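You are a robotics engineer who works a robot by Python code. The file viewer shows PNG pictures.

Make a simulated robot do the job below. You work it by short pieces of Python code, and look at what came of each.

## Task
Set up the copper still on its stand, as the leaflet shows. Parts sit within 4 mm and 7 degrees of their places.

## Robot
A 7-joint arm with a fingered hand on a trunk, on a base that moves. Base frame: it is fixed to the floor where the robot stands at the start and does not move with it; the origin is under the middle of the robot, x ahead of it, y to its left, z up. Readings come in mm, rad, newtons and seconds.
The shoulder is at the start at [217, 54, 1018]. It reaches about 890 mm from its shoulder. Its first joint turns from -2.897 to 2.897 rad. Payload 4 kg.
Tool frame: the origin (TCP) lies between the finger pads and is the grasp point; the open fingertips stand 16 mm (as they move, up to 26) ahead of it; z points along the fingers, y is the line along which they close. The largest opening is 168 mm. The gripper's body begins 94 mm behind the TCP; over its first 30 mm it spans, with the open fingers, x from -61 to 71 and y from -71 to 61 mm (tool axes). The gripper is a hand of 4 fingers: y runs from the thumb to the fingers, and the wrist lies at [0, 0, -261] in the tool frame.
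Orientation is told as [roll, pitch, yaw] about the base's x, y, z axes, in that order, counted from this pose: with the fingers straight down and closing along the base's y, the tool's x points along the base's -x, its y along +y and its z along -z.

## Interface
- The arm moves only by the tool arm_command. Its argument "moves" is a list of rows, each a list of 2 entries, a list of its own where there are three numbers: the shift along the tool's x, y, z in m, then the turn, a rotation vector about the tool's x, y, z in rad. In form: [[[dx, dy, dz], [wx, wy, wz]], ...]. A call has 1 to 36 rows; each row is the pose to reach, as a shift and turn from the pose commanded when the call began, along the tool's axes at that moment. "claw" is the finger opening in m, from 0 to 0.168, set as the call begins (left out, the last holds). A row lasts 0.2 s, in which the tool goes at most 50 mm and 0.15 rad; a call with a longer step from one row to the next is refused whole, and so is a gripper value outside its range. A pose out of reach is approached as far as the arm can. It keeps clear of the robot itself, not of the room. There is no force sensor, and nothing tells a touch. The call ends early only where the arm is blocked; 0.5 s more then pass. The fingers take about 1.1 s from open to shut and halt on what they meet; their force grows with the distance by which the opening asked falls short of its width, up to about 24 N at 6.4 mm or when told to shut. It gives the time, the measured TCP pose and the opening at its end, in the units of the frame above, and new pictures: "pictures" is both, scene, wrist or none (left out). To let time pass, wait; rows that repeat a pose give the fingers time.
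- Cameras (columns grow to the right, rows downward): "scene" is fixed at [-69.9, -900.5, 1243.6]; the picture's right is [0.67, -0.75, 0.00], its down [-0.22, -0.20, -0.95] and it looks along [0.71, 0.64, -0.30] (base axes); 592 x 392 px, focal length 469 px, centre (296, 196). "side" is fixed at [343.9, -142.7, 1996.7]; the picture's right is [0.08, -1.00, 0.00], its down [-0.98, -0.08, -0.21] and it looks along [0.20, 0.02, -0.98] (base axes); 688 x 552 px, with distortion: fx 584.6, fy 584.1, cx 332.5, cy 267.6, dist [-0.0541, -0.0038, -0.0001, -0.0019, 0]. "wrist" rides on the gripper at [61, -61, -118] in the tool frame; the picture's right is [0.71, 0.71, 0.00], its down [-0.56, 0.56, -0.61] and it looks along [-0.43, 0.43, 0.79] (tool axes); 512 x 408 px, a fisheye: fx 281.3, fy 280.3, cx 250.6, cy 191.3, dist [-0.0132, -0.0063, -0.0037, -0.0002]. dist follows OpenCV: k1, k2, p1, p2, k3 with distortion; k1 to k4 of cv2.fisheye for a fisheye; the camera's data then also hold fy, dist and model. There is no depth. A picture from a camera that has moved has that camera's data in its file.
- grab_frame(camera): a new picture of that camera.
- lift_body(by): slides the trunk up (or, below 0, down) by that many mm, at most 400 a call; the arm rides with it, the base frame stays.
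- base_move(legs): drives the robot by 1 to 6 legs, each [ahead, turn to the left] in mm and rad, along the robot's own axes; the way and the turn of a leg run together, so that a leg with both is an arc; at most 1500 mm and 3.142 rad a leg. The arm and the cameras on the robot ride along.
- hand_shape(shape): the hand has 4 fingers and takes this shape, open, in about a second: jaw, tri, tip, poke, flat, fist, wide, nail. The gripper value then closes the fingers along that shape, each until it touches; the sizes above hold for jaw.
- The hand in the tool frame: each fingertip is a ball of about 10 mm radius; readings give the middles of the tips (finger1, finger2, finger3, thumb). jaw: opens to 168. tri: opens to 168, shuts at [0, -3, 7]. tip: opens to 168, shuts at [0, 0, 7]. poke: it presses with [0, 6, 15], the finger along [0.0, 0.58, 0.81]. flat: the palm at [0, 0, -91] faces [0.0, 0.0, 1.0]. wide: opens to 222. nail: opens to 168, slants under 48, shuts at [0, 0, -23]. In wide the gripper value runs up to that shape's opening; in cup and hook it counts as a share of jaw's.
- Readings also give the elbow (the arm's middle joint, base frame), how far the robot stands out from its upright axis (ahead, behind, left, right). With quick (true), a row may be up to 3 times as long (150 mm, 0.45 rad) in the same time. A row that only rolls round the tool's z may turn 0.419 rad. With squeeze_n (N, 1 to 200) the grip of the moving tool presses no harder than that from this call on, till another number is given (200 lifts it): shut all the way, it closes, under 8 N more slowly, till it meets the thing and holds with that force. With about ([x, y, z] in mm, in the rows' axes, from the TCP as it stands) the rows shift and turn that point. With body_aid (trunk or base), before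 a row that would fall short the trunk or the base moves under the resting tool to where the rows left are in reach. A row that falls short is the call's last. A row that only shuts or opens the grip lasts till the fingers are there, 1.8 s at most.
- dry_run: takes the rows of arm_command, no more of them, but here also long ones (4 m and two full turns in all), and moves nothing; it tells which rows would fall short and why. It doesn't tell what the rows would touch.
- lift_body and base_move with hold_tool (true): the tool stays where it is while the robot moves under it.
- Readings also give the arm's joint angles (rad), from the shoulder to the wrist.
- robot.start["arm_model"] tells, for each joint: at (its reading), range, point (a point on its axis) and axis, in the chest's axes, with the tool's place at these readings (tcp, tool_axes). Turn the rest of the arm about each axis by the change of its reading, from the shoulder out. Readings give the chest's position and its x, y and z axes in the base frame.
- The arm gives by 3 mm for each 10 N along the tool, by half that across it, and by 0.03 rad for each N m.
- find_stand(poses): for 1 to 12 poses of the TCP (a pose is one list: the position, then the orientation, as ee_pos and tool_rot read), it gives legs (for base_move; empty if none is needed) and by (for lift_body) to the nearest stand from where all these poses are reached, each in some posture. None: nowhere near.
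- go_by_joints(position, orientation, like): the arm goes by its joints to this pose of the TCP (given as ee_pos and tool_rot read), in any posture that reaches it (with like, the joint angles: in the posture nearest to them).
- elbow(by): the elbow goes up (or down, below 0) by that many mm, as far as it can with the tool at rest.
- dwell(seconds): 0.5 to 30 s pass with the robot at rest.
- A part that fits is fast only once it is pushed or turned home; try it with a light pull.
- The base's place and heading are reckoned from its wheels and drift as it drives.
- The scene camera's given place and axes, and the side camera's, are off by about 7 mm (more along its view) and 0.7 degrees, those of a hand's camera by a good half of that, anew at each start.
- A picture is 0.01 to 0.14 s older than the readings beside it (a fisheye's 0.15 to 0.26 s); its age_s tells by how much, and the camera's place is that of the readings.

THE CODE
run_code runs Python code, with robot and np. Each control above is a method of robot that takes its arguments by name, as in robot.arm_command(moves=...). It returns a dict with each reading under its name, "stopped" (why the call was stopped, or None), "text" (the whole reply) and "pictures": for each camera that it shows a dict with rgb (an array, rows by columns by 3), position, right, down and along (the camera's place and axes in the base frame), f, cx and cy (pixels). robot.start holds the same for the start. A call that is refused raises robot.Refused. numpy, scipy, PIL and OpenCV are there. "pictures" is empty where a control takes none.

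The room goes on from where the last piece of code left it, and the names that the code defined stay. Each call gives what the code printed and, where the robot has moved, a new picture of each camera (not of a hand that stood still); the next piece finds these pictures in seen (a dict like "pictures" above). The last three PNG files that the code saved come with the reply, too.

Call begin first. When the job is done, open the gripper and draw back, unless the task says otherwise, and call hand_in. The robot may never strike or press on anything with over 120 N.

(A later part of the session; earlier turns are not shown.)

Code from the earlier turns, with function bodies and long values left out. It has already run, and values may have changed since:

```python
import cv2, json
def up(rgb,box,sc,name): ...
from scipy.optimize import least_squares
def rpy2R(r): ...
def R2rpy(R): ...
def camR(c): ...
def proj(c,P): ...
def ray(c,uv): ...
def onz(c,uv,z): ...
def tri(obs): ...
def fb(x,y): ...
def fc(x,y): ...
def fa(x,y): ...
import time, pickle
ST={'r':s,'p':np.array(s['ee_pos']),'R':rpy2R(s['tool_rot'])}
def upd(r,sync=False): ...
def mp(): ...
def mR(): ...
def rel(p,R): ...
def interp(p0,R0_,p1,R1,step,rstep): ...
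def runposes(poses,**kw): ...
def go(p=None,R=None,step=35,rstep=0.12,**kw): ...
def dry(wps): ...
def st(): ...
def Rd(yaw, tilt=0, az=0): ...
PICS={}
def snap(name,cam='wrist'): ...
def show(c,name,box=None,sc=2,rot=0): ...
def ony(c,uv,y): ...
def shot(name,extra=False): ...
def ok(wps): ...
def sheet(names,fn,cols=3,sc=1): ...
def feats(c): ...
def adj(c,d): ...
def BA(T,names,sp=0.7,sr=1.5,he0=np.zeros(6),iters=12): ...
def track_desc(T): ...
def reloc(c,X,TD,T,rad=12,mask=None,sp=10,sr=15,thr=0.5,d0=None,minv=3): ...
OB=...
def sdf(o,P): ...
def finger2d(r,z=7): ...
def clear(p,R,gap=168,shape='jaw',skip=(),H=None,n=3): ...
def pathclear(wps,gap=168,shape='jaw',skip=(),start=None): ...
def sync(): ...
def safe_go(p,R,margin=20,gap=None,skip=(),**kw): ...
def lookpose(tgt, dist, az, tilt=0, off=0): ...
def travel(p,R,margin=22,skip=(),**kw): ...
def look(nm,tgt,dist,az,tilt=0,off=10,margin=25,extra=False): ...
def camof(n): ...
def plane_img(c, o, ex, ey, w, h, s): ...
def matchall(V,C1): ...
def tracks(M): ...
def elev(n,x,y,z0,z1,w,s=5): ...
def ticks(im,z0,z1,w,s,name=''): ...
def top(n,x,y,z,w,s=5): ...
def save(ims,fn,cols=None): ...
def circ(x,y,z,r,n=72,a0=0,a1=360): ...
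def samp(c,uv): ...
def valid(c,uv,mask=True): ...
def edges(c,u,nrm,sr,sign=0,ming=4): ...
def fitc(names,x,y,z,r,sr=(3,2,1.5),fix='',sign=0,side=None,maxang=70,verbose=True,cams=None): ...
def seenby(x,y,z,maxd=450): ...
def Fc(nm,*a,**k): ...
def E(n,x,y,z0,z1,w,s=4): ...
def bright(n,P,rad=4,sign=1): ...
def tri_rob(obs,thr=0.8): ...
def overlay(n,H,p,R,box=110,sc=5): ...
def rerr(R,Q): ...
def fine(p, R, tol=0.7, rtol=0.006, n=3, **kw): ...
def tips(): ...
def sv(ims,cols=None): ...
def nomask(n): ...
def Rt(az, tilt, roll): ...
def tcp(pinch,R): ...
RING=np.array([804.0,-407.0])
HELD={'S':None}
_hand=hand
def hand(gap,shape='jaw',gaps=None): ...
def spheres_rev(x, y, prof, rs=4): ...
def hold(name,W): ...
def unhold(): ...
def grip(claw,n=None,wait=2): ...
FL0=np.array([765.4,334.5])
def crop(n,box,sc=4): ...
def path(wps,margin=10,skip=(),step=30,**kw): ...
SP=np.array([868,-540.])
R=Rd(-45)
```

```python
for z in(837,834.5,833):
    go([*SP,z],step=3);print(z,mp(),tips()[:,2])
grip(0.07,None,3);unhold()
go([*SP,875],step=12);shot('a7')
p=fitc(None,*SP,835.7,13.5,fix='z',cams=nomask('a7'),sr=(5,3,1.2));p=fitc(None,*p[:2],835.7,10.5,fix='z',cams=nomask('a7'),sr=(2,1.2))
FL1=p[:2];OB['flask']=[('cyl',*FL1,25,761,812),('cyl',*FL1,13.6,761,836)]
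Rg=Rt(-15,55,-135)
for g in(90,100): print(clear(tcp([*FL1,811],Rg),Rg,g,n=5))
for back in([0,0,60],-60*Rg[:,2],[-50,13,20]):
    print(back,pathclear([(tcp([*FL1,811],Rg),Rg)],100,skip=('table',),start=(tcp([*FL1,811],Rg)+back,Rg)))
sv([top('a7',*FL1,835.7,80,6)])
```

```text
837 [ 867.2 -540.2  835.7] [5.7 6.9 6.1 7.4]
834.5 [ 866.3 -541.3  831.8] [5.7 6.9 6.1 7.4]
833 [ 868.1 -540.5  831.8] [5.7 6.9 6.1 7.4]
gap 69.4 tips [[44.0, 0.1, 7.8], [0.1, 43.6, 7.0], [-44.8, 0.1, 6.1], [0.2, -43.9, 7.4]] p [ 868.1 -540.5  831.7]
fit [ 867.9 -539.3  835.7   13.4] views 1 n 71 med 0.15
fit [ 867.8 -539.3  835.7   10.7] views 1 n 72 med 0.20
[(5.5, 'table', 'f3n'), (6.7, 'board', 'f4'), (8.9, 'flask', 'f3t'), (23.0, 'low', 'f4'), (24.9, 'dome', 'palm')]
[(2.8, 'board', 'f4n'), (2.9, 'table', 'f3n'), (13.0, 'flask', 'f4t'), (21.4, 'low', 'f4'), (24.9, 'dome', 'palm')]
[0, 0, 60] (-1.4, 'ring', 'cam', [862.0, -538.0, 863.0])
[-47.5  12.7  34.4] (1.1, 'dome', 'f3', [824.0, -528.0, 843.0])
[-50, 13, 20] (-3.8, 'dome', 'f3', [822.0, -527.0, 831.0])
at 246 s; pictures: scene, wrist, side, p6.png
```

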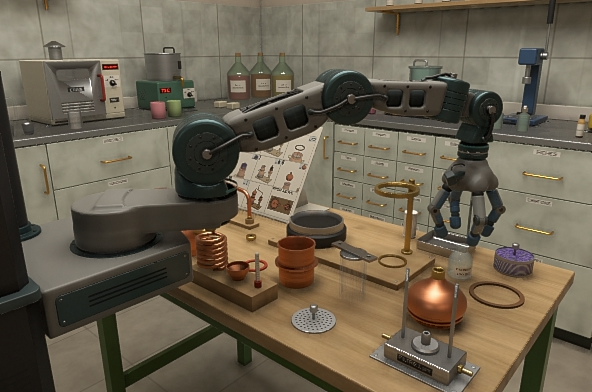

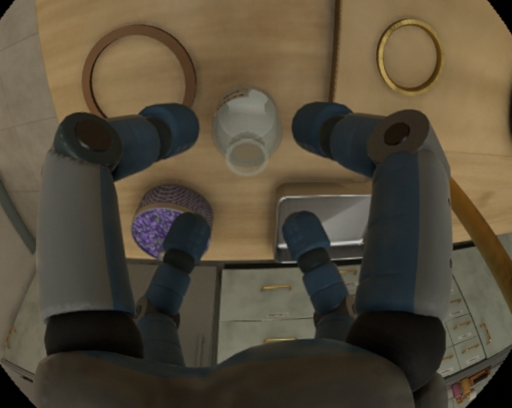

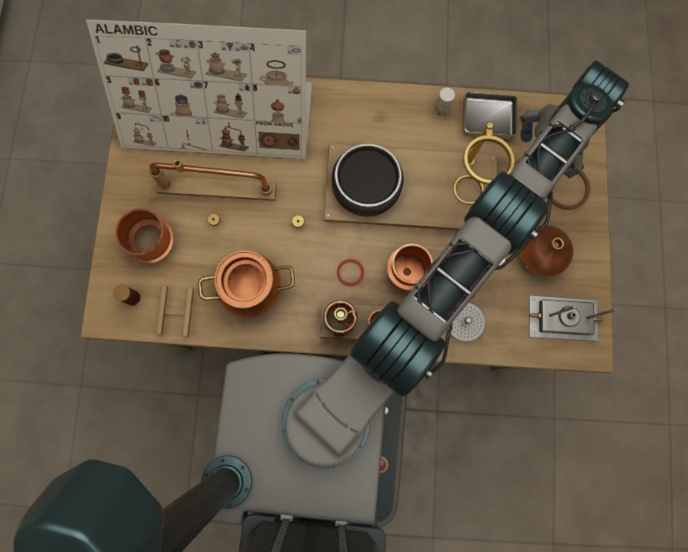

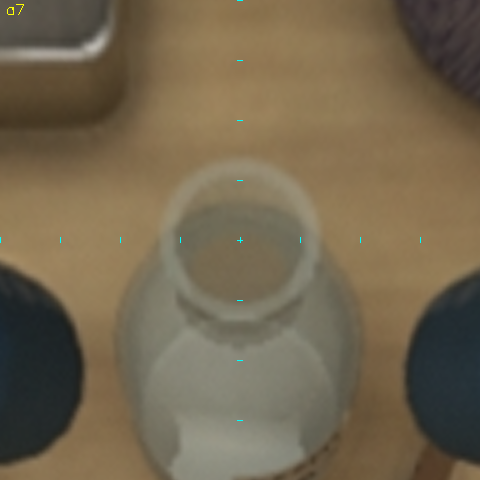

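```python
from scipy.optimize import minimize
OB['dome']=[('cyl',675.3,-575.5,r,761,z) for r,z in((56,810),(48,820),(36,829),(24,836),(12.5,860))]
OB['tray']=[('box',(940,-545,761),(1045,-422,786)),('cyl',1000,-367,18,761,830)]
def pose6(q):
    R=Rt(q[3],q[4],q[5]);return tcp(q[:3],R),R
def obbox(o):
    if o[0]=='cyl': return np.array([[o[1]-o[3],o[2]-o[3],o[4]],[o[1]+o[3],o[2]+o[3],o[5]]],float)
    if o[0]=='cap': return np.array([np.minimum(o[1],o[2])-o[3],np.maximum(o[1],o[2])+o[3]],float)
    if o[0]=='tor': e=o[4]+o[5];return np.array([[o[1]-e,o[2]-e,o[3]-o[5]],[o[1]+e,o[2]+e,o[3]+o[5]]],float)
    return np.array([o[1],o[2]],float)
def dmin(P,rad,skip,m):
    D=np.full(len(P),1e3)
    for k,os_ in OB.items():
        if k in skip: continue
        B=np.array([obbox(o) for o in os_]);lo,hi=B[:,0].min(0),B[:,1].max(0)
        idx=np.where(((P>lo-(m+rad)[:,None])&(P<hi+(m+rad)[:,None])).all(1))[0]
        if len(idx):
            for o in os_: D[idx]=np.minimum(D[idx],sdf(o,P[idx])-rad[idx])
    return D
def plan(qs,H,free=(0,1,2,3),m=22,N=10,sub=4,skip=(),it=60,ws=0.004):
    qs=np.array(qs,float);W=np.array([1,1,1,2.5,2.5,1.2])
    L=np.r_[0,np.cumsum(np.linalg.norm(np.diff(qs,axis=0)*W,axis=1))]
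    Q=np.array([np.interp(np.linspace(0,L[-1],N+2),L,qs[:,k]) for k in range(6)]).T
    S=H[0];free=list(free);tt=np.linspace(0,N+1,(N+1)*sub+1);A=np.array([np.interp(tt,np.arange(N+2),np.eye(N+2)[i]) for i in range(N+2)]).T
    def percost(Z):
        Ps=[pose6(q) for q in Z];P=np.concatenate([S[:,:3]@R.T+p for p,R in Ps]);rad=np.tile(S[:,3],len(Z))
        D=dmin(P,rad,skip,m).reshape(len(Z),-1)
        return (np.maximum(m-D,0)**4).sum(1)**0.5/sub
    def f(x):
        Q2=Q.copy();Q2[1:-1,free]=x.reshape(N,-1)/W[free];Z=A@Q2;c=percost(Z);g=np.zeros_like(Q2)
        for k in free:
            d=np.zeros(6);d[k]=0.05/W[k];g[:,k]=A.T@((percost(Z+d)-c)/0.05)
        dq=np.diff(Q2*W,axis=0);g[1:]+=2*ws*dq;g[:-1]-=2*ws*dq
        return c.sum()+ws*(dq**2).sum(),g[1:-1][:,free].ravel()
    o=minimize(f,(Q[1:-1,free]*W[free]).ravel(),jac=True,method='L-BFGS-B',options={'maxiter':it})
    Q[1:-1,free]=o.x.reshape(N,-1)/W[free]
    return Q
def report(Q,H,skip=()):
    for a,b in zip(Q[:-1],Q[1:]):
        c=min(clear(*pose6(a+(b-a)*u),H=H,skip=skip,n=2) for u in np.linspace(0,1,7));print(b,c)
QG=[*FL1,812,-15,55,-135]
H=hand(88);t0=time.time()
Q1=plan([[800,-570,980,-15,55,-135],[850,-560,880,-15,55,-135],[*FL1,830,-15,55,-135],QG],H,m=20,N=7);print(time.time()-t0);report(Q1,H)
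print(dry([([810,-545,935],Rd(-45)),([760,-570,1000],Rd(-100,20,-15))]+[pose6(q) for q in Q1]))
```

```text
3.4887430667877197
[ 802.7 -565.7  962.   -13.    55.  -135. ] [(49.8, 'ring', 'f4'), (85.9, 'dome', 'f3')]
[ 805.4 -561.4  943.9  -10.9   55.  -135. ] [(49.2, 'ring', 'f4'), (78.2, 'dome', 'f3')]
[ 808.  -557.2  925.8   -8.9   55.  -135. ] [(49.9, 'ring', 'f4'), (70.8, 'dome', 'f3')]
[ 810.6 -553.   907.8   -6.8   55.  -135. ] [(40.7, 'ring', 'f1'), (47.2, 'dome', 'f3')]
[ 813.3 -548.8  889.9   -4.8   55.  -135. ] [(30.3, 'ring', 'f1'), (39.6, 'dome', 'f3')]
[ 815.9 -544.7  872.    -2.7   55.  -135. ] [(24.9, 'ring', 'f1'), (31.9, 'dome', 'f3')]
[ 818.5 -540.5  854.1   -0.6   55.  -135. ] [(19.9, 'dome', 'f3'), (25.4, 'appar', 'wrist')]
[ 867.8 -539.3  812.   -15.    55.  -135. ] [(7.0, 'table', 'f3n'), (8.0, 'board', 'f4n')]
every row is in reach
fingertips at the last pose, as now bent (base frame): [[893.0, -514.0, 836.0], [876.0, -574.0, 836.0], [841.0, -565.0, 784.0], [858.0, -505.0, 785.0]]
at 246 s; pictures: scene, wrist, side
```

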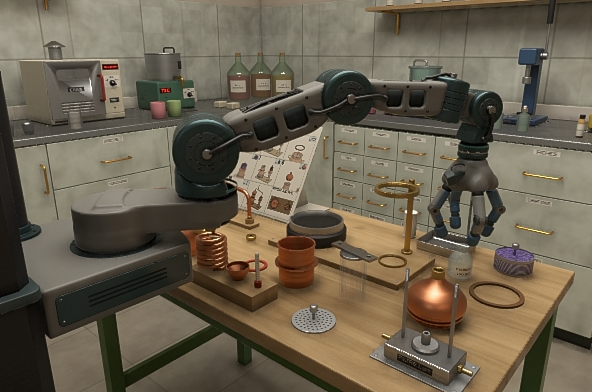

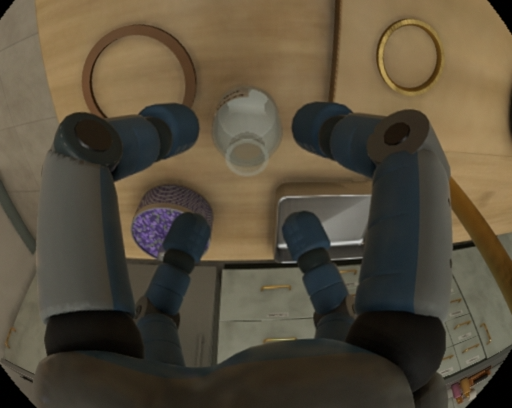

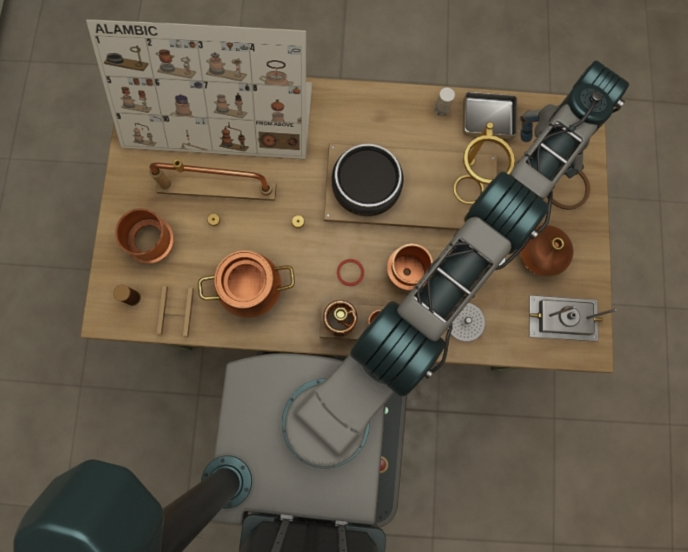

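```python
cS,cC=camof('S0'),camof('C0')
r1=tri([(cS,fb(1258,593)),(cC,fc(904,438))]);r2=tri([(cS,fb(1364,600)),(cC,fc(1031,481))]);print(r1,r2)
OB['appar'][2]=('cap',(*r1[0][:2],800),tuple(r1[0]),5);OB['appar'][3]=('cap',(*r2[0][:2],800),tuple(r2[0]),5)
def runQ(Q,step=15,rstep=0.06,**kw):
    poses=[];p,R=ST['p'],ST['R']
    for q in Q:
        a,b=pose6(q);poses+=interp(p,R,a,b,step,rstep);p,R=a,b
    return runposes(poses,**kw)
path([([810,-545,935],Rd(-45)),([760,-560,1010],Rd(-100,20,-15)),pose6([790,-565,980,-15,55,-135])],claw=0.088)
upd(robot.lift_body(by=14),True);st()
report(Q1,hand(88))
runQ(Q1[1:-1]);print(fine(*pose6(Q1[-2])));shot('a8',True);st()
```

```text
(array([ 537.2, -585.4,  914.1]), [0.0, 0.0]) (array([ 537.6, -666.4,  914.2]), [0.8, 1.0])
clear (23.2, 'ring', 'f1', [851.0, -541.0, 892.0])
t 252.7 p [782.6, -565.8, 997.1] rot [0.785, 0.622, -2.357] gap 87.6 cmd-meas [0. 0. 0.] q [0.846, 0.223, 0.276, 2.192, -0.651, -0.072, 0.173] base [232.6, -136.0, -0.023] trunk [-580.0, 10.0] elbow [446.5, -358.2, 1336.1]
[ 802.7 -565.7  962.   -13.    55.  -135. ] [(49.8, 'ring', 'f4'), (85.9, 'dome', 'f3')]
[ 805.4 -561.4  943.9  -10.9   55.  -135. ] [(49.2, 'ring', 'f4'), (78.2, 'dome', 'f3')]
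[ 808.  -557.2  925.8   -8.9   55.  -135. ] [(49.9, 'ring', 'f4'), (70.8, 'dome', 'f3')]
[ 810.6 -553.   907.8   -6.8   55.  -135. ] [(40.7, 'ring', 'f1'), (47.2, 'dome', 'f3')]
[ 813.3 -548.8  889.9   -4.8   55.  -135. ] [(30.3, 'ring', 'f1'), (39.6, 'dome', 'f3')]
[ 815.9 -544.7  872.    -2.7   55.  -135. ] [(24.9, 'ring', 'f1'), (31.9, 'dome', 'f3')]
[ 818.5 -540.5  854.1   -0.6   55.  -135. ] [(19.9, 'dome', 'f3'), (26.1, 'ring', 'f1')]
[ 867.8 -539.3  812.   -15.    55.  -135. ] [(7.0, 'table', 'f3n'), (8.0, 'board', 'f4n')]
(array([-0.4, -0.5, -0.5]), array([4.8, 0.7, 2.7]))
t 258.0 p [812.7, -540.3, 858.6] rot [0.794, 0.614, -2.103] gap 87.6 cmd-meas [ 0.  -0.2 -0.5] q [0.904, 0.143, 0.822, 1.986, -0.813, -0.197, -0.213] base [232.6, -136.0, -0.023] trunk [-580.0, 10.0] elbow [494.4, -458.6, 1243.3]
at 258 s; pictures: scene, wrist, side
```

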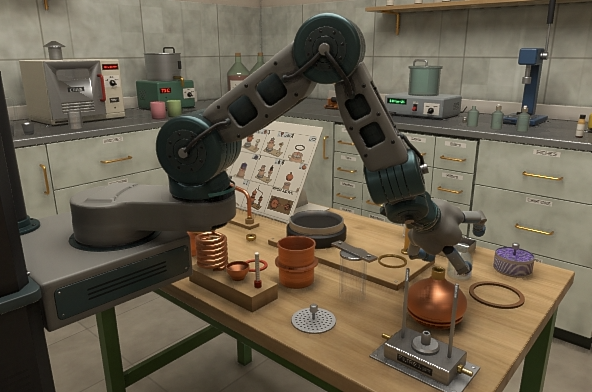

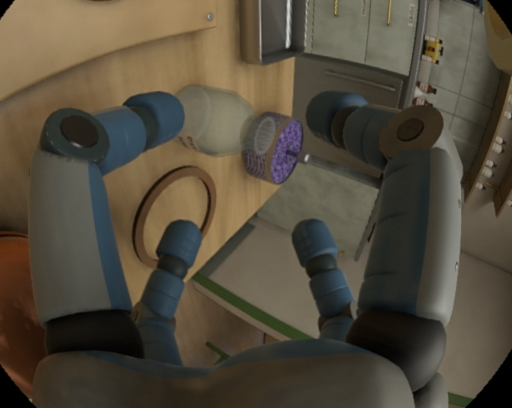

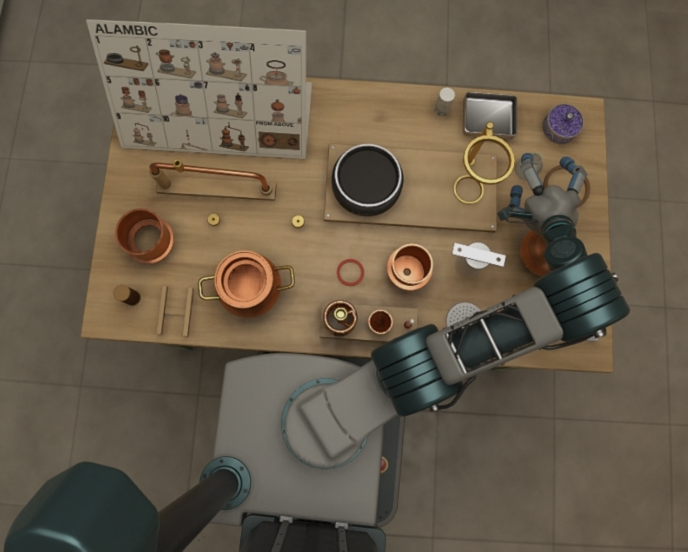

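```python
fitc(None,*FL1,835.7,13.5,fix='r',cams={**nomask('a7'),**nomask('a8')},sr=(3,2,1.2),maxang=85)
d=np.array([np.cos(np.radians(-15)),np.sin(np.radians(-15))])
QG=np.array([*(FL1+3*d),812,-15,55,-135]);QM=(Q1[-2]*0.25+QG*0.75)
runQ([QM],step=8);print(fine(*pose6(QM)));runQ([QG],step=5);print(fine(*pose6(QG),n=1));shot('b0')
grip(0.070,4,2);shot('b1')
grip(0.060,4,2);shot('b2')
sv([crop(n,(110,60,370,280),2.3) for n in('b0','b1','b2')])
```

```text
fit [ 868.3 -539.1  835.3   13.5] views 2 n 142 med 0.29
(array([ 0.2, -0.3,  0. ]), array([-4.2,  0.1, -1.6]))
(array([-0.2, -0.9, -1.7]), array([-0.1, -2.6,  2.3]))
gap 70.6 tips [[43.4, 0.1, 6.4], [-0.2, 43.5, 5.6], [-44.2, 0.2, 6.2], [0.0, -43.0, 5.6]] p [ 865.3 -537.7  818.1]
gap 58.0 tips [[33.8, 0.1, 5.9], [0.6, 33.8, 6.5], [-39.3, 0.1, 6.0], [-0.2, -37.1, 5.4]] p [ 865.3 -537.7  818. ]
at 267 s; pictures: scene, wrist, side, p7.png
```

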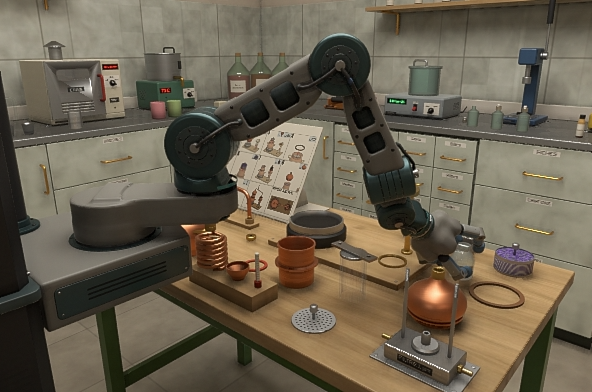

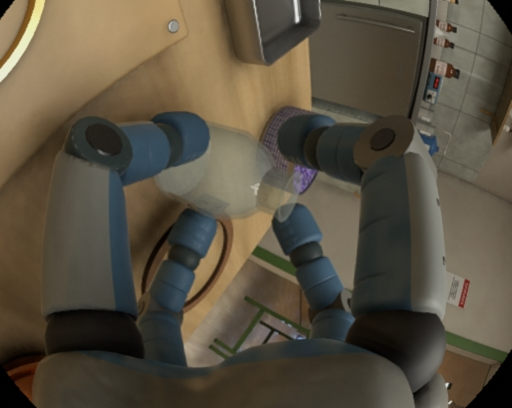

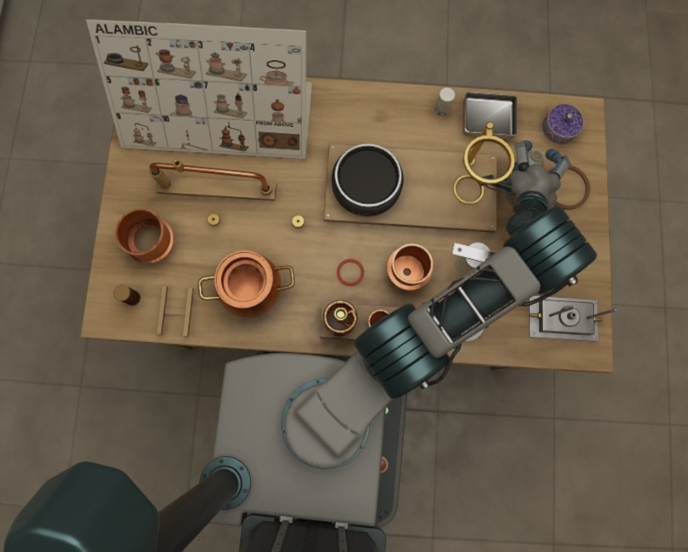

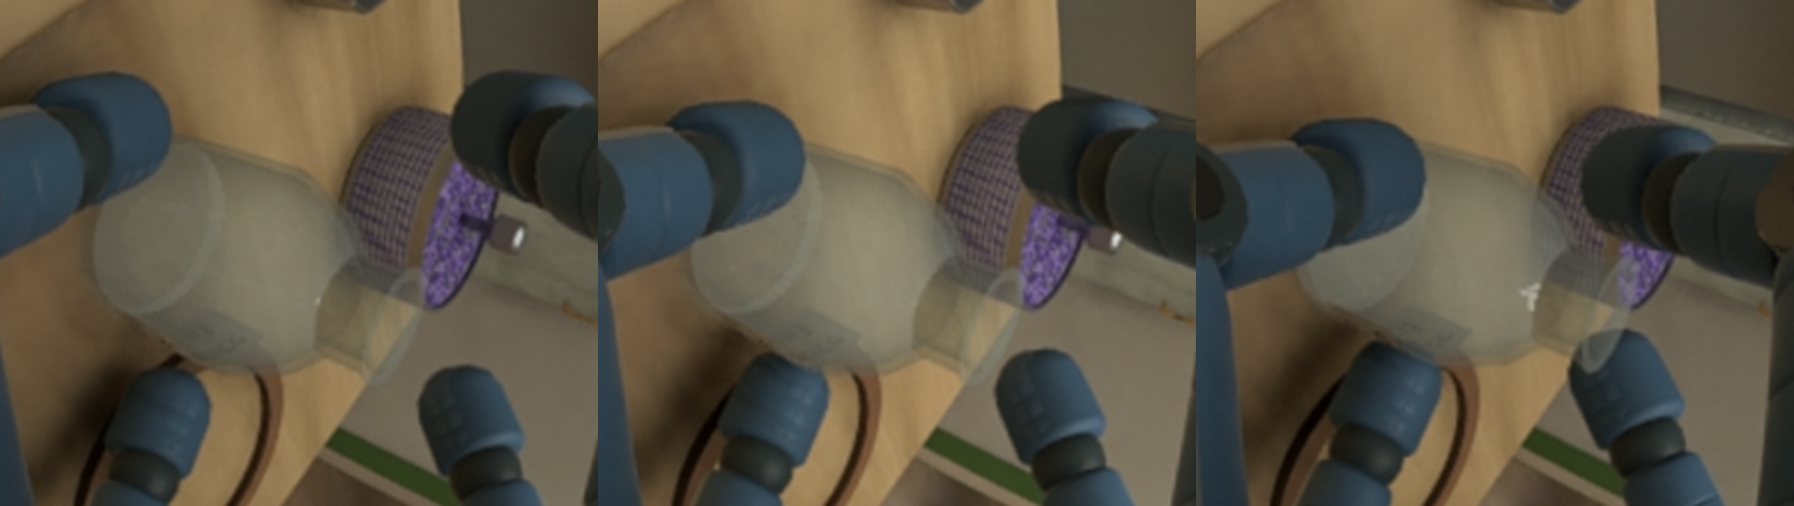

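```python
grip(0.048,4,2);shot('b3')
grip(0.030,4,2);shot('b4',True)
def axframe(ax):
    ax=np.array(ax,float);ax/=np.linalg.norm(ax);e1=np.array([1.,0,0])-ax*ax[0];e1/=np.linalg.norm(e1);return e1,np.cross(ax,e1),ax
def rev_circle(q,r,h,n=72):
    # q: x,y,z of the reference point, lean of the axis towards x and y in degrees
    e1,e2,ax=axframe([np.tan(np.radians(q[3])),np.tan(np.radians(q[4])),1]);a=np.linspace(0,2*np.pi,n,endpoint=False)
    return np.array(q[:3])+h*ax+r*(np.cos(a)[:,None]*e1+np.sin(a)[:,None]*e2)
def rev_sil(q,seg,cpos,n=12):
    e1,e2,ax=axframe([np.tan(np.radians(q[3])),np.tan(np.radians(q[4])),1]);(r0,h0),(r1,h1)=seg
    v=np.array(cpos)-np.array(q[:3]);vx,vy,vz=v@e1,v@e2,v@ax;m=(r1-r0)/(h1-h0)
    cs=(r0+m*(vz-h0))/np.hypot(vx,vy)
    if abs(cs)>=1: return []
    out=[];t=np.linspace(0,1,n)[:,None]
    for sg in(1,-1):
        a=np.arctan2(vy,vx)+sg*np.arccos(cs);d=np.cos(a)*e1+np.sin(a)*e2
        out.append(np.array(q[:3])+(h0+(h1-h0)*t)*ax+(r0+(r1-r0)*t)*d)
    return out
def rev_curves(q,circs,segs,c):
    return [rev_circle(q,r,h) for r,h in circs]+[s_ for sg in segs for s_ in rev_sil(q,sg,c['position'])]
def draw(n,curves,box=None,sc=4,col=(0,255,0),size=None):
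    c=camof(n);us=[proj(c,P) for P in curves]
    if box is None:
        U=np.vstack(us);m=(U.min(0)+U.max(0))/2;h=size/2 if size else (U.max(0)-U.min(0)).max()/2+10
        box=[int(max(m[0]-h,0)),int(max(m[1]-h,0)),int(m[0]+h),int(m[1]+h)]
        if sc is None: sc=600/(2*h)
    im=cv2.resize(c['rgb'][box[1]:box[3],box[0]:box[2]],None,fx=sc,fy=sc,interpolation=cv2.INTER_CUBIC)
    for u in us:
        for a in (u-box[:2]+.5)*sc-.5: cv2.circle(im,tuple(np.round(a).astype(int)),1,col,-1)
    cv2.putText(im,n,(5,14),0,0.5,(255,255,0),1)
    return im
def handmask(n,grow=1.5):
    c=camof(n);raw=PICS[n];m=np.full(c['rgb'].shape[:2],255,np.uint8);tp=raw.get('tips')
    gaps=[2*(np.hypot(*t[:2])-9.5) for t in tp];S,lab=_hand(0,raw['shape'],gaps)
    P=S[:,:3]@raw['tR'].T+raw['tp'];u=proj(c,P);d=np.linalg.norm(P-c['position'],axis=1)
    for a,b,r,l in zip(u,d,S[:,3],lab):
        if l[0]=='f' or (c.get('model')!='fisheye'): cv2.circle(m,tuple(a.round().astype(int)),int(np.arcsin(min((r+grow)/b,.9))*c['f']),0,-1)
    if c.get('model')=='fisheye': m[335:]=0
    return m
_snap=snap
def snap(name,cam='wrist'):
    c=_snap(name,cam);c['tips']=tips();c['shape']=ST['r']['shape'];return c
for n in('b4','b4_side','b4_scene'): PICS[n]['tips']=tips();PICS[n]['shape']='jaw'
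def fitrev(names,q,circs,segs,free=(0,1,2,3,4),sr=(5,3,2,1.2),prior=None,masks=None,ming=3):
    q=np.array(q,float);q0=q.copy();free=list(free);cams={n:camof(n) for n in names}
    mk={n:(masks[n] if masks else handmask(n)) for n in names}
    prior=np.array(prior if prior is not None else [20,20,20,20,20.])
    for s_ in sr:
        obs=[]
        for n,c in cams.items():
            for k,P in enumerate(rev_curves(q,circs,segs,c)):
                u=proj(c,P);tn=np.gradient(u,axis=0);nr=np.c_[tn[:,1],-tn[:,0]];nr/=np.linalg.norm(nr,axis=1)[:,None]+1e-9
                h,w=mk[n].shape;iu=np.clip(u.round().astype(int),0,[w-1,h-1]);m=valid(c,u,False)&(mk[n][iu[:,1],iu[:,0]]>0)
                off,okk=edges(c,u,nr,s_ if c.get('model')=='fisheye' else min(s_,2),ming=ming);m&=okk
                if m.any(): obs.append((n,k,m,(u+off[:,None]*nr)[m],nr[m]))
        def res(x):
            qq=q.copy();qq[free]=x;cv={n:rev_curves(qq,circs,segs,c) for n,c in cams.items()}
            return np.concatenate([np.sum((proj(cams[n],cv[n][k][m])-e)*nr,1) for n,k,m,e,nr in obs]+[(qq-q0)[free]/prior[free]])
        o=least_squares(res,q[free],loss='cauchy',f_scale=0.5);q[free]=o.x
    rr=res(o.x);print('pose',q,'n',len(rr),'med %.2f'%np.median(np.abs(rr)));return q
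FLC=[(13.5,74.7),(24.5,0)];FLS=[((25,3),(25,42)),((12,60),(12,69))]
sv([draw('b0',rev_curves([*FL1,761,0,0],FLC,FLS,camof('b0')),sc=None),draw('b4',rev_curves([*FL1,761,0,0],FLC,FLS,camof('b4')),sc=None),draw('b4_side',rev_curves([*FL1,761,0,0],FLC,FLS,camof('b4_side')),sc=None)])
```

```text
gap 53.8 tips [[32.0, 0.0, 4.4], [-0.2, 30.5, 4.7], [-36.2, -0.2, 6.5], [0.3, -35.5, 5.4]] p [ 865.3 -537.7  818. ]
gap 46.5 tips [[30.3, -0.4, 4.6], [-0.6, 29.6, 6.4], [-31.1, 0.2, 5.9], [0.1, -31.4, 5.4]] p [ 865.3 -537.8  818. ]
at 269 s; pictures: scene, wrist, side, p8.png
```

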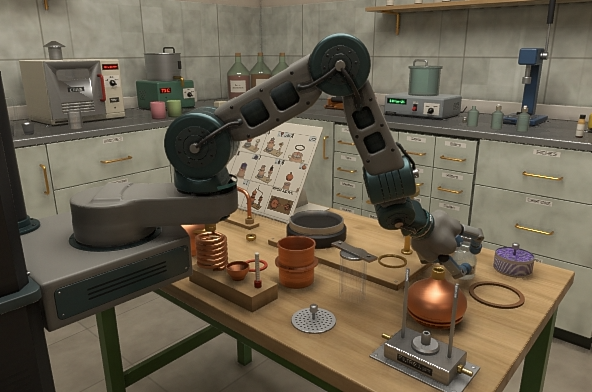

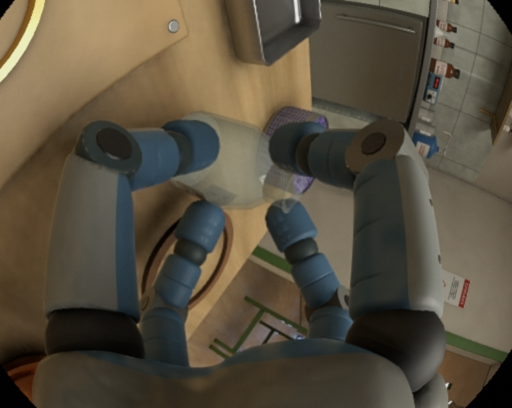

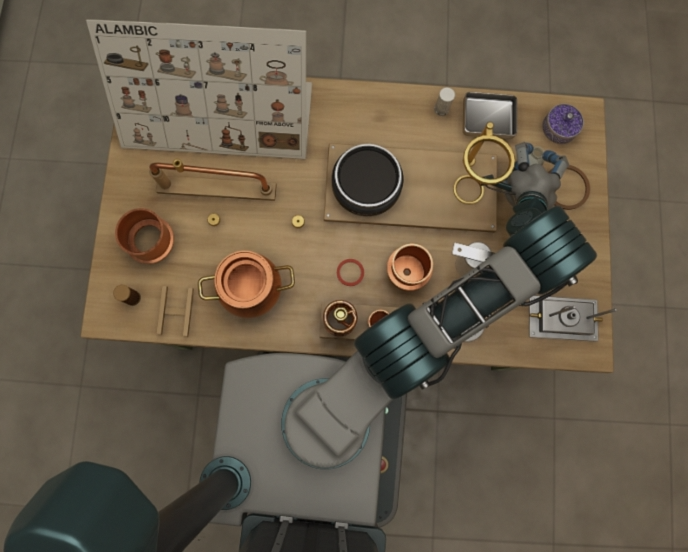

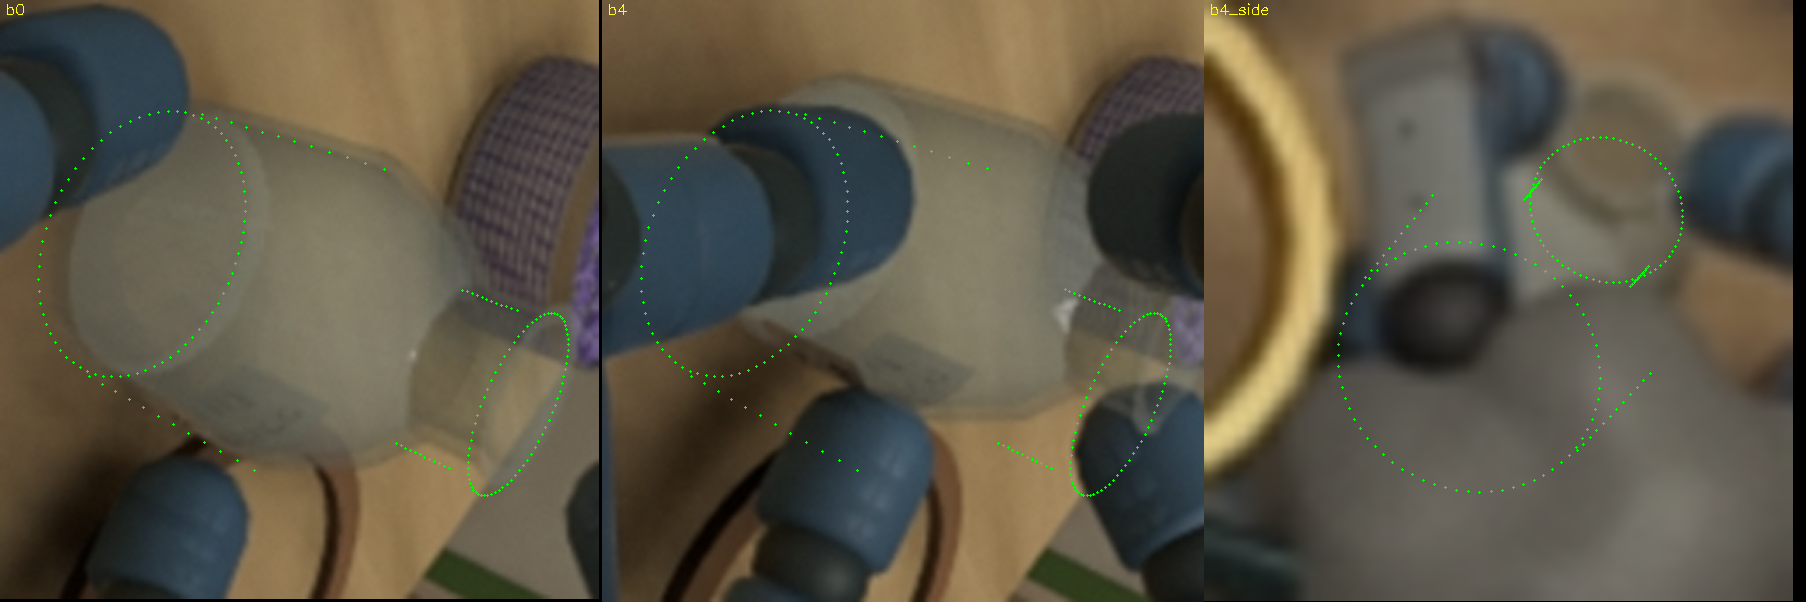

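```python
FLC=[(13.5,74.7),(10.5,74.7),(24.5,3.5)];FLS=[((25,5),(25,42)),((12,60),(12,69))]
PICS['b0']['tips']=np.array([[53,0,7],[0,53,7],[-53,0,7],[0,-53,7.]]);PICS['b0']['shape']='jaw'
q0=fitrev(['b0'],[*FL1,761,0,0],FLC,FLS,prior=[1,1,1,1,1])
upd(robot.dwell(seconds=1));shot('b5',True);print(ST['r']['finger_gap'],tips())
q=fitrev(['b5','b5_side'],[*(FL1+10*d),763,0,0],FLC,FLS,prior=[5,5,5,5,5])
sv([draw('b0',rev_curves(q0,FLC,FLS,camof('b0')),sc=None),draw('b5',rev_curves(q,FLC,FLS,camof('b5')),sc=None),draw('b5_side',rev_curves(q,FLC,FLS,camof('b5_side')),sc=None)])
print(tips()@mR().T+mp())
```

```text
pose [ 870.3 -539.5  761.4   -0.2    0.1] n 210 med 0.31
46.7 [[ 29.1   0.    5.4]
 [  0.1  29.    5. ]
 [-31.1   0.2   5.9]
 [  0.1 -31.4   5.4]]
pose [ 880.6 -540.5  763.8   -2.2    0.4] n 208 med 0.50
[[ 886.4 -522.1  831.6]
 [ 875.4 -561.6  831.9]
 [ 851.9 -557.1  796.8]
 [ 863.  -514.   796.8]]
at 271 s; pictures: scene, wrist, side, p9.png
```

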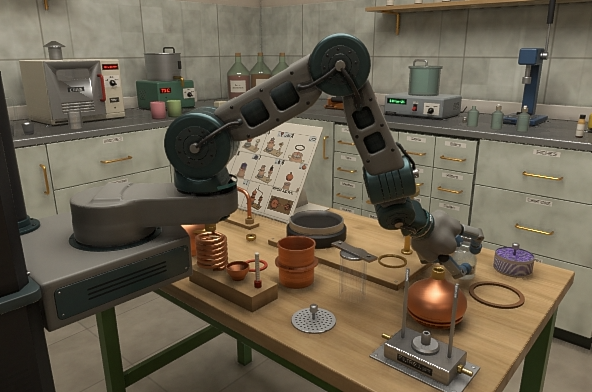

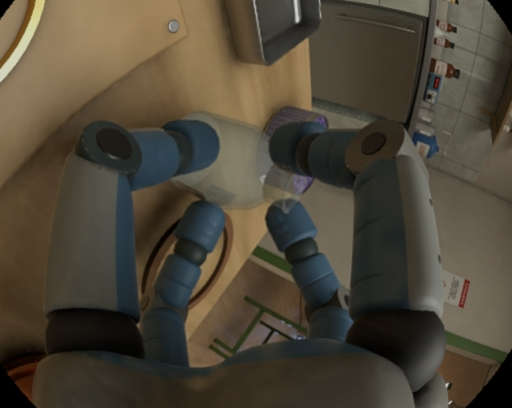

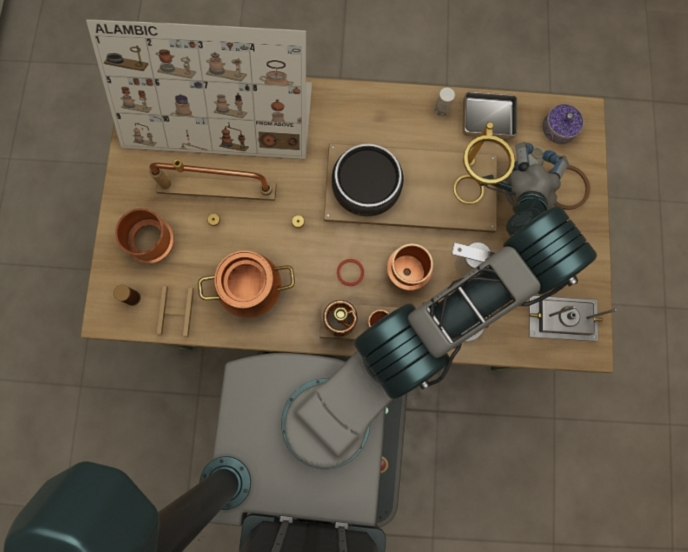

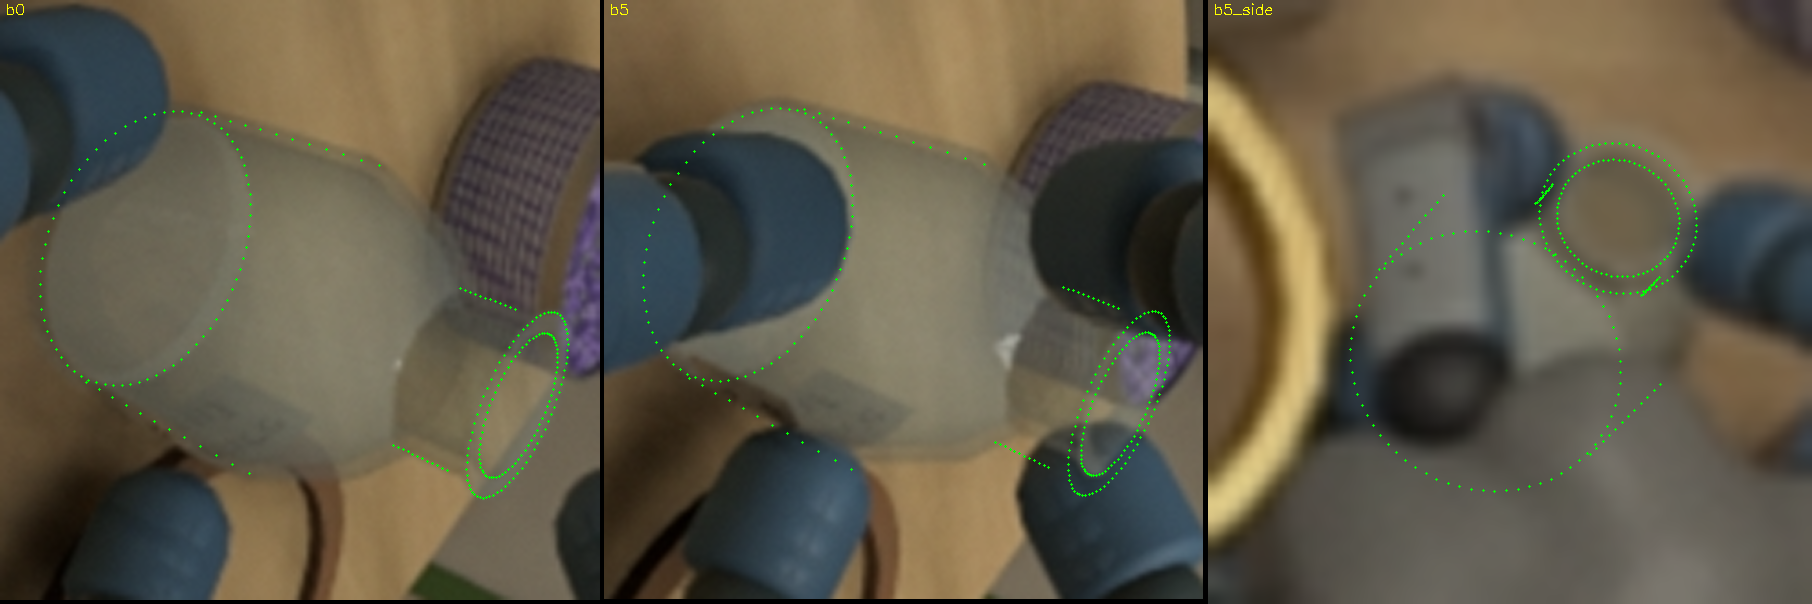

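```python
def inhand(q,n):
    # flask pose -> tool frame of picture n
    c=PICS[n];ax=axframe([np.tan(np.radians(q[3])),np.tan(np.radians(q[4])),1])[2]
    return c['tR'].T@(np.array(q[:3])-c['tp']),c['tR'].T@ax
def outhand(ih,p=None,R=None):
    p=mp() if p is None else p;R=mR() if R is None else R
    a=R@ih[1];return np.r_[p+R@ih[0],np.degrees(np.arctan(a[:2]/a[2]))]
ih0=inhand(q,'b5')
go(ST['p']+[0,0,15],step=4);upd(robot.dwell(seconds=2));shot('b6',True);print(ST['r']['finger_gap'],tips())
print('expected',outhand(ih0))
q=fitrev(['b6','b6_side'],outhand(ih0),FLC,FLS,prior=[5,5,5,5,5]);ih=inhand(q,'b6');print(ih0,ih)
sv([crop('b5',(130,80,350,260),3),crop('b6',(130,80,350,260),3),E('b6_scene',880,-540,740,880,140,4)])
```

```text
46.7 [[ 30.1   0.    5.5]
 [  0.1  29.    5. ]
 [-31.1   0.2   5.9]
 [  0.1 -31.4   5.4]]
expected [ 880.6 -540.3  775.6   -2.2    0.4]
pose [ 879.6 -538.6  777.2   -0.8    0.5] n 207 med 0.38
(array([-23.9, -26. ,  44. ]), array([ 0.6,  0.6, -0.6])) (array([-22.7, -26.5,  41.9]), array([ 0.6,  0.6, -0.6]))
at 275 s; pictures: scene, wrist, side, p10.png
```

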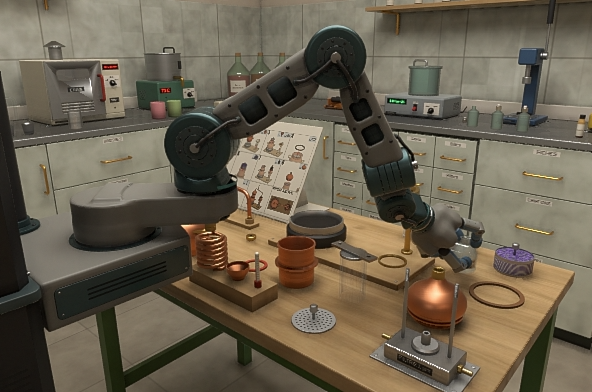

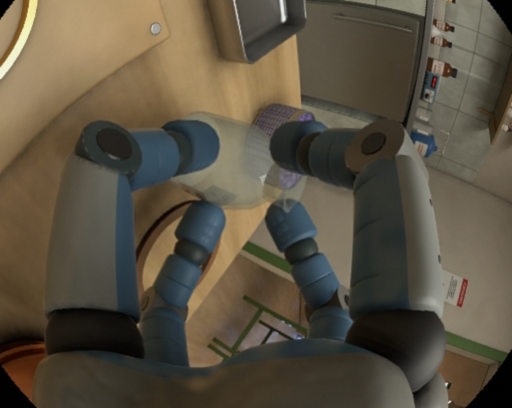

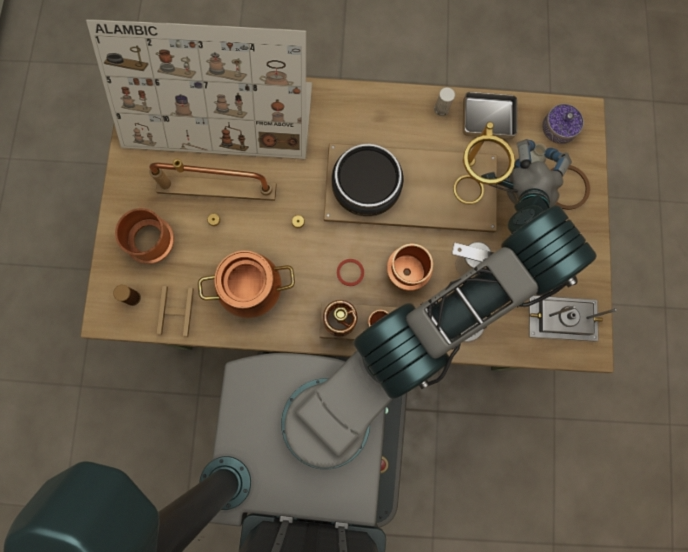

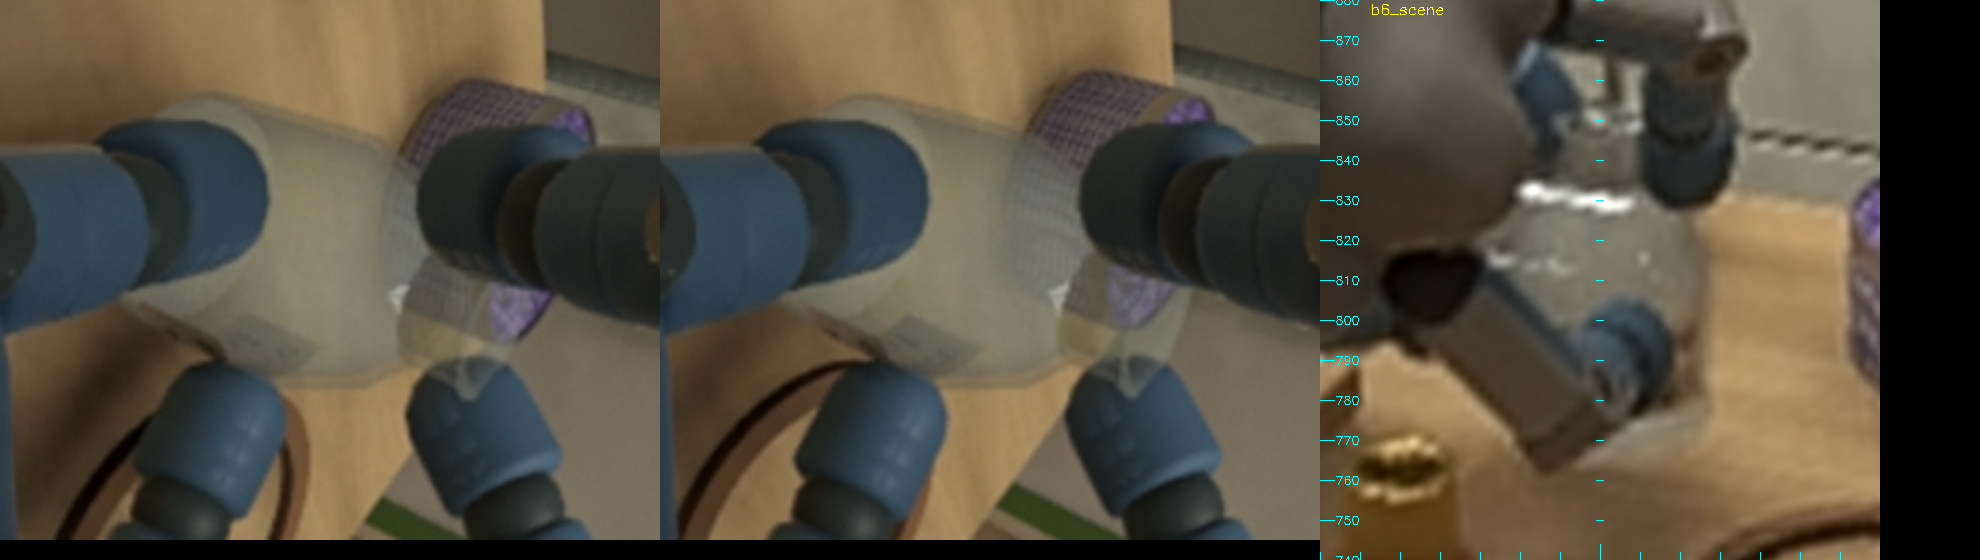

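```python
IH=((ih0[0]+ih[0])/2,(ih0[1]+ih[1])/np.linalg.norm(ih0[1]+ih[1]))
qf=outhand(IH);OBflask=OB['flask']
hold('flask',spheres_rev(qf[0],qf[1],[(25,qf[2]+4),(25,qf[2]+15),(25,qf[2]+28),(25,qf[2]+40),(20,qf[2]+50),(13.5,qf[2]+71)]))
def qfor(ih,P,az,tilt,roll):
    R=Rt(az,tilt,roll);p=np.array(P,float)-R@ih[0];return np.r_[p+7*R[:,2],az,tilt,roll]
H=hand(42)
for az in(-35,-30,-25):
    print(az,[clear(*pose6(qfor(IH,[*RING,z],az,55,-135)),H=H,n=4) for z in(786,)],clear(*pose6(qfor(IH,[*RING,774.5],az,55,-135)),H=_hand(80),n=4))
qnow=np.r_[ST['p']+7*ST['R'][:,2],-15,55,-135];qa=qfor(IH,[*RING,787],-32,55,-135)
Q2=plan([qnow,qnow+[-10,10,25,0,0,0],qfor(IH,[810,-460,795],-25,55,-135),qa],H,m=18,N=9,it=120);report(Q2,H)
print(dry([pose6(q) for q in Q2[1:]]))
```

```text
-35 [[(8.3, 'low', 'held'), (11.4, 'board', 'held'), (15.9, 'glass', 'palm'), (17.1, 'ring', 'palm')]] [(7.4, 'board', 'f3n'), (7.6, 'low', 'f4t'), (10.8, 'glass', 'palm'), (18.5, 'post', 'f1n')]
-30 [[(8.3, 'low', 'held'), (10.7, 'glass', 'palm'), (11.4, 'board', 'held'), (17.1, 'ring', 'palm')]] [(6.5, 'glass', 'palm'), (7.4, 'board', 'f3n'), (7.6, 'low', 'f4t'), (20.9, 'table', 'f3n')]
-25 [[(7.7, 'glass', 'palm'), (8.3, 'low', 'held'), (11.4, 'board', 'held'), (17.1, 'ring', 'palm')]] [(3.8, 'glass', 'palm'), (7.4, 'board', 'f3n'), (7.6, 'low', 'f4t'), (20.9, 'table', 'f3n')]
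[ 861.6 -533.1  831.2  -13.9   55.  -135. ] [(16.5, 'table', 'held'), (25.1, 'ring', 'cam')]
[ 850.6 -525.6  828.3  -11.9   55.  -135. ] [(17.8, 'ring', 'cam'), (19.3, 'table', 'held')]
[ 838.4 -518.1  830.5   -9.2   55.  -135. ] [(17.9, 'ring', 'cam'), (18.6, 'table', 'held')]
[ 826.9 -510.5  835.9   -6.7   55.  -135. ] [(18.4, 'board', 'held'), (23.7, 'ring', 'f1')]
[ 815.  -502.1  841.6   -4.4   55.  -135. ] [(18.0, 'board', 'held'), (21.6, 'ring', 'f1')]
[ 802.9 -492.7  841.7   -2.    55.  -135. ] [(17.8, 'board', 'held'), (18.6, 'dome', 'f3')]
[ 800.2 -474.9  841.8   -1.7   55.  -135. ] [(15.9, 'low', 'held'), (15.9, 'ring', 'f1')]
[ 787.1 -358.8  851.   -32.6   55.  -135. ] [(9.2, 'glass', 'palm'), (9.4, 'ring', 'f1')]
[ 763.4 -361.2  874.6  -39.3   55.  -135. ] [(16.6, 'ring', 'f2'), (25.8, 'glass', 'f3')]
[ 795.  -403.8  836.3  -32.    55.  -135. ] [(9.0, 'low', 'held'), (12.4, 'board', 'held')]
every row is in reach
fingertips at the last pose, as now bent (base frame): [[817.0, -391.0, 854.0], [794.0, -426.0, 854.0], [773.0, -414.0, 819.0], [796.0, -377.0, 819.0]]
at 275 s; pictures: scene, wrist, side
```

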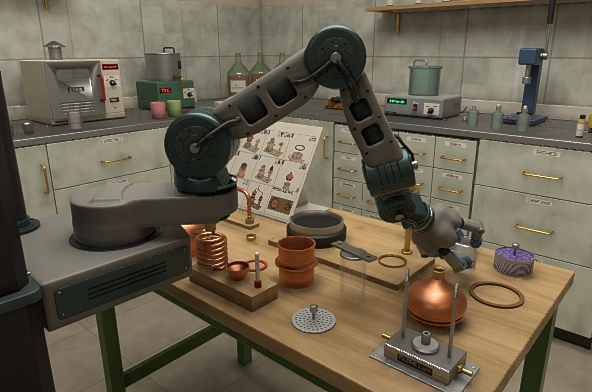

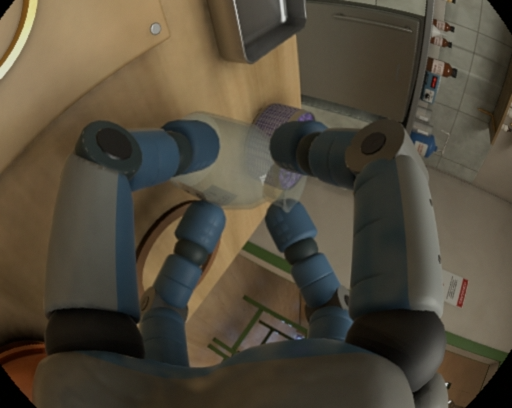

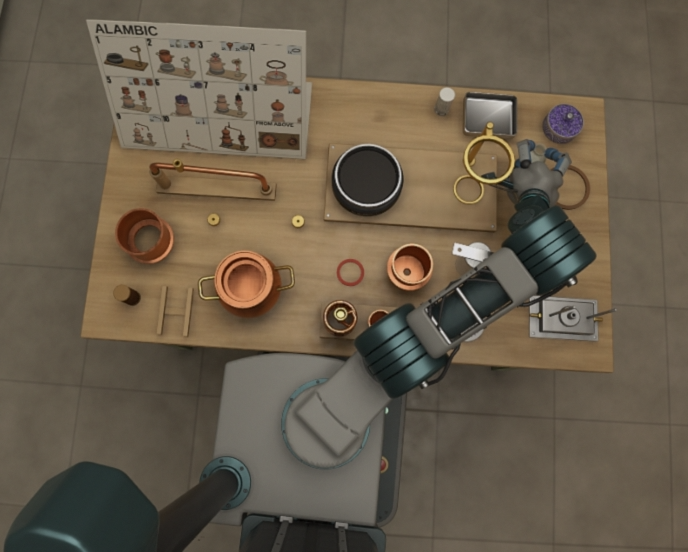

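```python
AZ=-40
qa=qfor(IH,[*RING,788],AZ,55,-135)
print(clear(*pose6(qa),H=H,n=5),clear(*pose6(qfor(IH,[*RING,774.5],AZ,55,-135)),H=_hand(80),n=5))
seed=[qnow,[835,-540,860,-5,55,-135],[780,-545,920,-5,55,-135],[725,-500,965,-15,55,-135],[700,-410,975,-25,55,-135],[715,-345,930,-38,55,-135],[755,-365,870,-40,55,-135],qa]
Q2=plan(seed,H,m=26,N=11,it=60,ws=0.002,sub=5);report(Q2,H)
print(dry([pose6(q) for q in Q2[1:]]))
```

```text
[(9.8, 'low', 'held'), (13.4, 'board', 'held'), (16.4, 'ring', 'palm'), (23.0, 'glass', 'palm'), (24.4, 'post', 'f1n')] [(7.4, 'board', 'f3n'), (7.6, 'low', 'f4t'), (15.2, 'post', 'f1n'), (17.4, 'glass', 'palm'), (20.9, 'table', 'f3n')]
[ 831.4 -586.3  853.3   16.9   55.  -135. ] [(15.3, 'ring', 'cam'), (20.9, 'table', 'held')]
[ 806.  -563.9  875.6    9.5   55.  -135. ] [(26.7, 'dome', 'palm'), (54.0, 'table', 'held')]
[ 780.  -541.   896.6    2.5   55.  -135. ] [(30.6, 'dome', 'f3'), (40.5, 'ring', 'f1')]
[ 753.  -517.1  909.1   -4.5   55.  -135. ] [(25.8, 'dome', 'f3'), (35.3, 'ring', 'f1')]
[ 725.7 -492.2  915.   -11.2   55.  -135. ] [(27.7, 'ring', 'f1n'), (37.7, 'glass', 'f4')]
[ 704.6 -465.3  923.   -18.3   55.  -135. ] [(25.9, 'ring', 'f1n'), (37.1, 'glass', 'f4')]
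[ 693.6 -434.5  928.9  -26.2   55.  -135. ] [(26.1, 'ring', 'f1n'), (34.5, 'glass', 'held')]
[ 693.7 -402.1  929.   -34.2   55.  -135. ] [(25.7, 'glass', 'held'), (25.8, 'ring', 'f1n')]
[ 701.9 -371.1  922.8  -41.4   55.  -135. ] [(26.1, 'glass', 'held'), (26.7, 'ring', 'f1n')]
[ 713.8 -341.4  916.1  -48.5   55.  -135. ] [(28.3, 'ring', 'f1n'), (30.1, 'glass', 'f3n')]
[ 726.6 -313.1  909.4  -55.5   55.  -135. ] [(32.5, 'glass', 'f3n'), (36.4, 'ring', 'f1n')]
[ 795.5 -402.6  837.3  -40.    55.  -135. ] [(9.8, 'low', 'held'), (13.4, 'board', 'held')]
every row is in reach
fingertips at the last pose, as now bent (base frame): [[819.0, -393.0, 855.0], [791.0, -424.0, 855.0], [772.0, -410.0, 820.0], [800.0, -376.0, 820.0]]
at 275 s; pictures: scene, wrist, side
```

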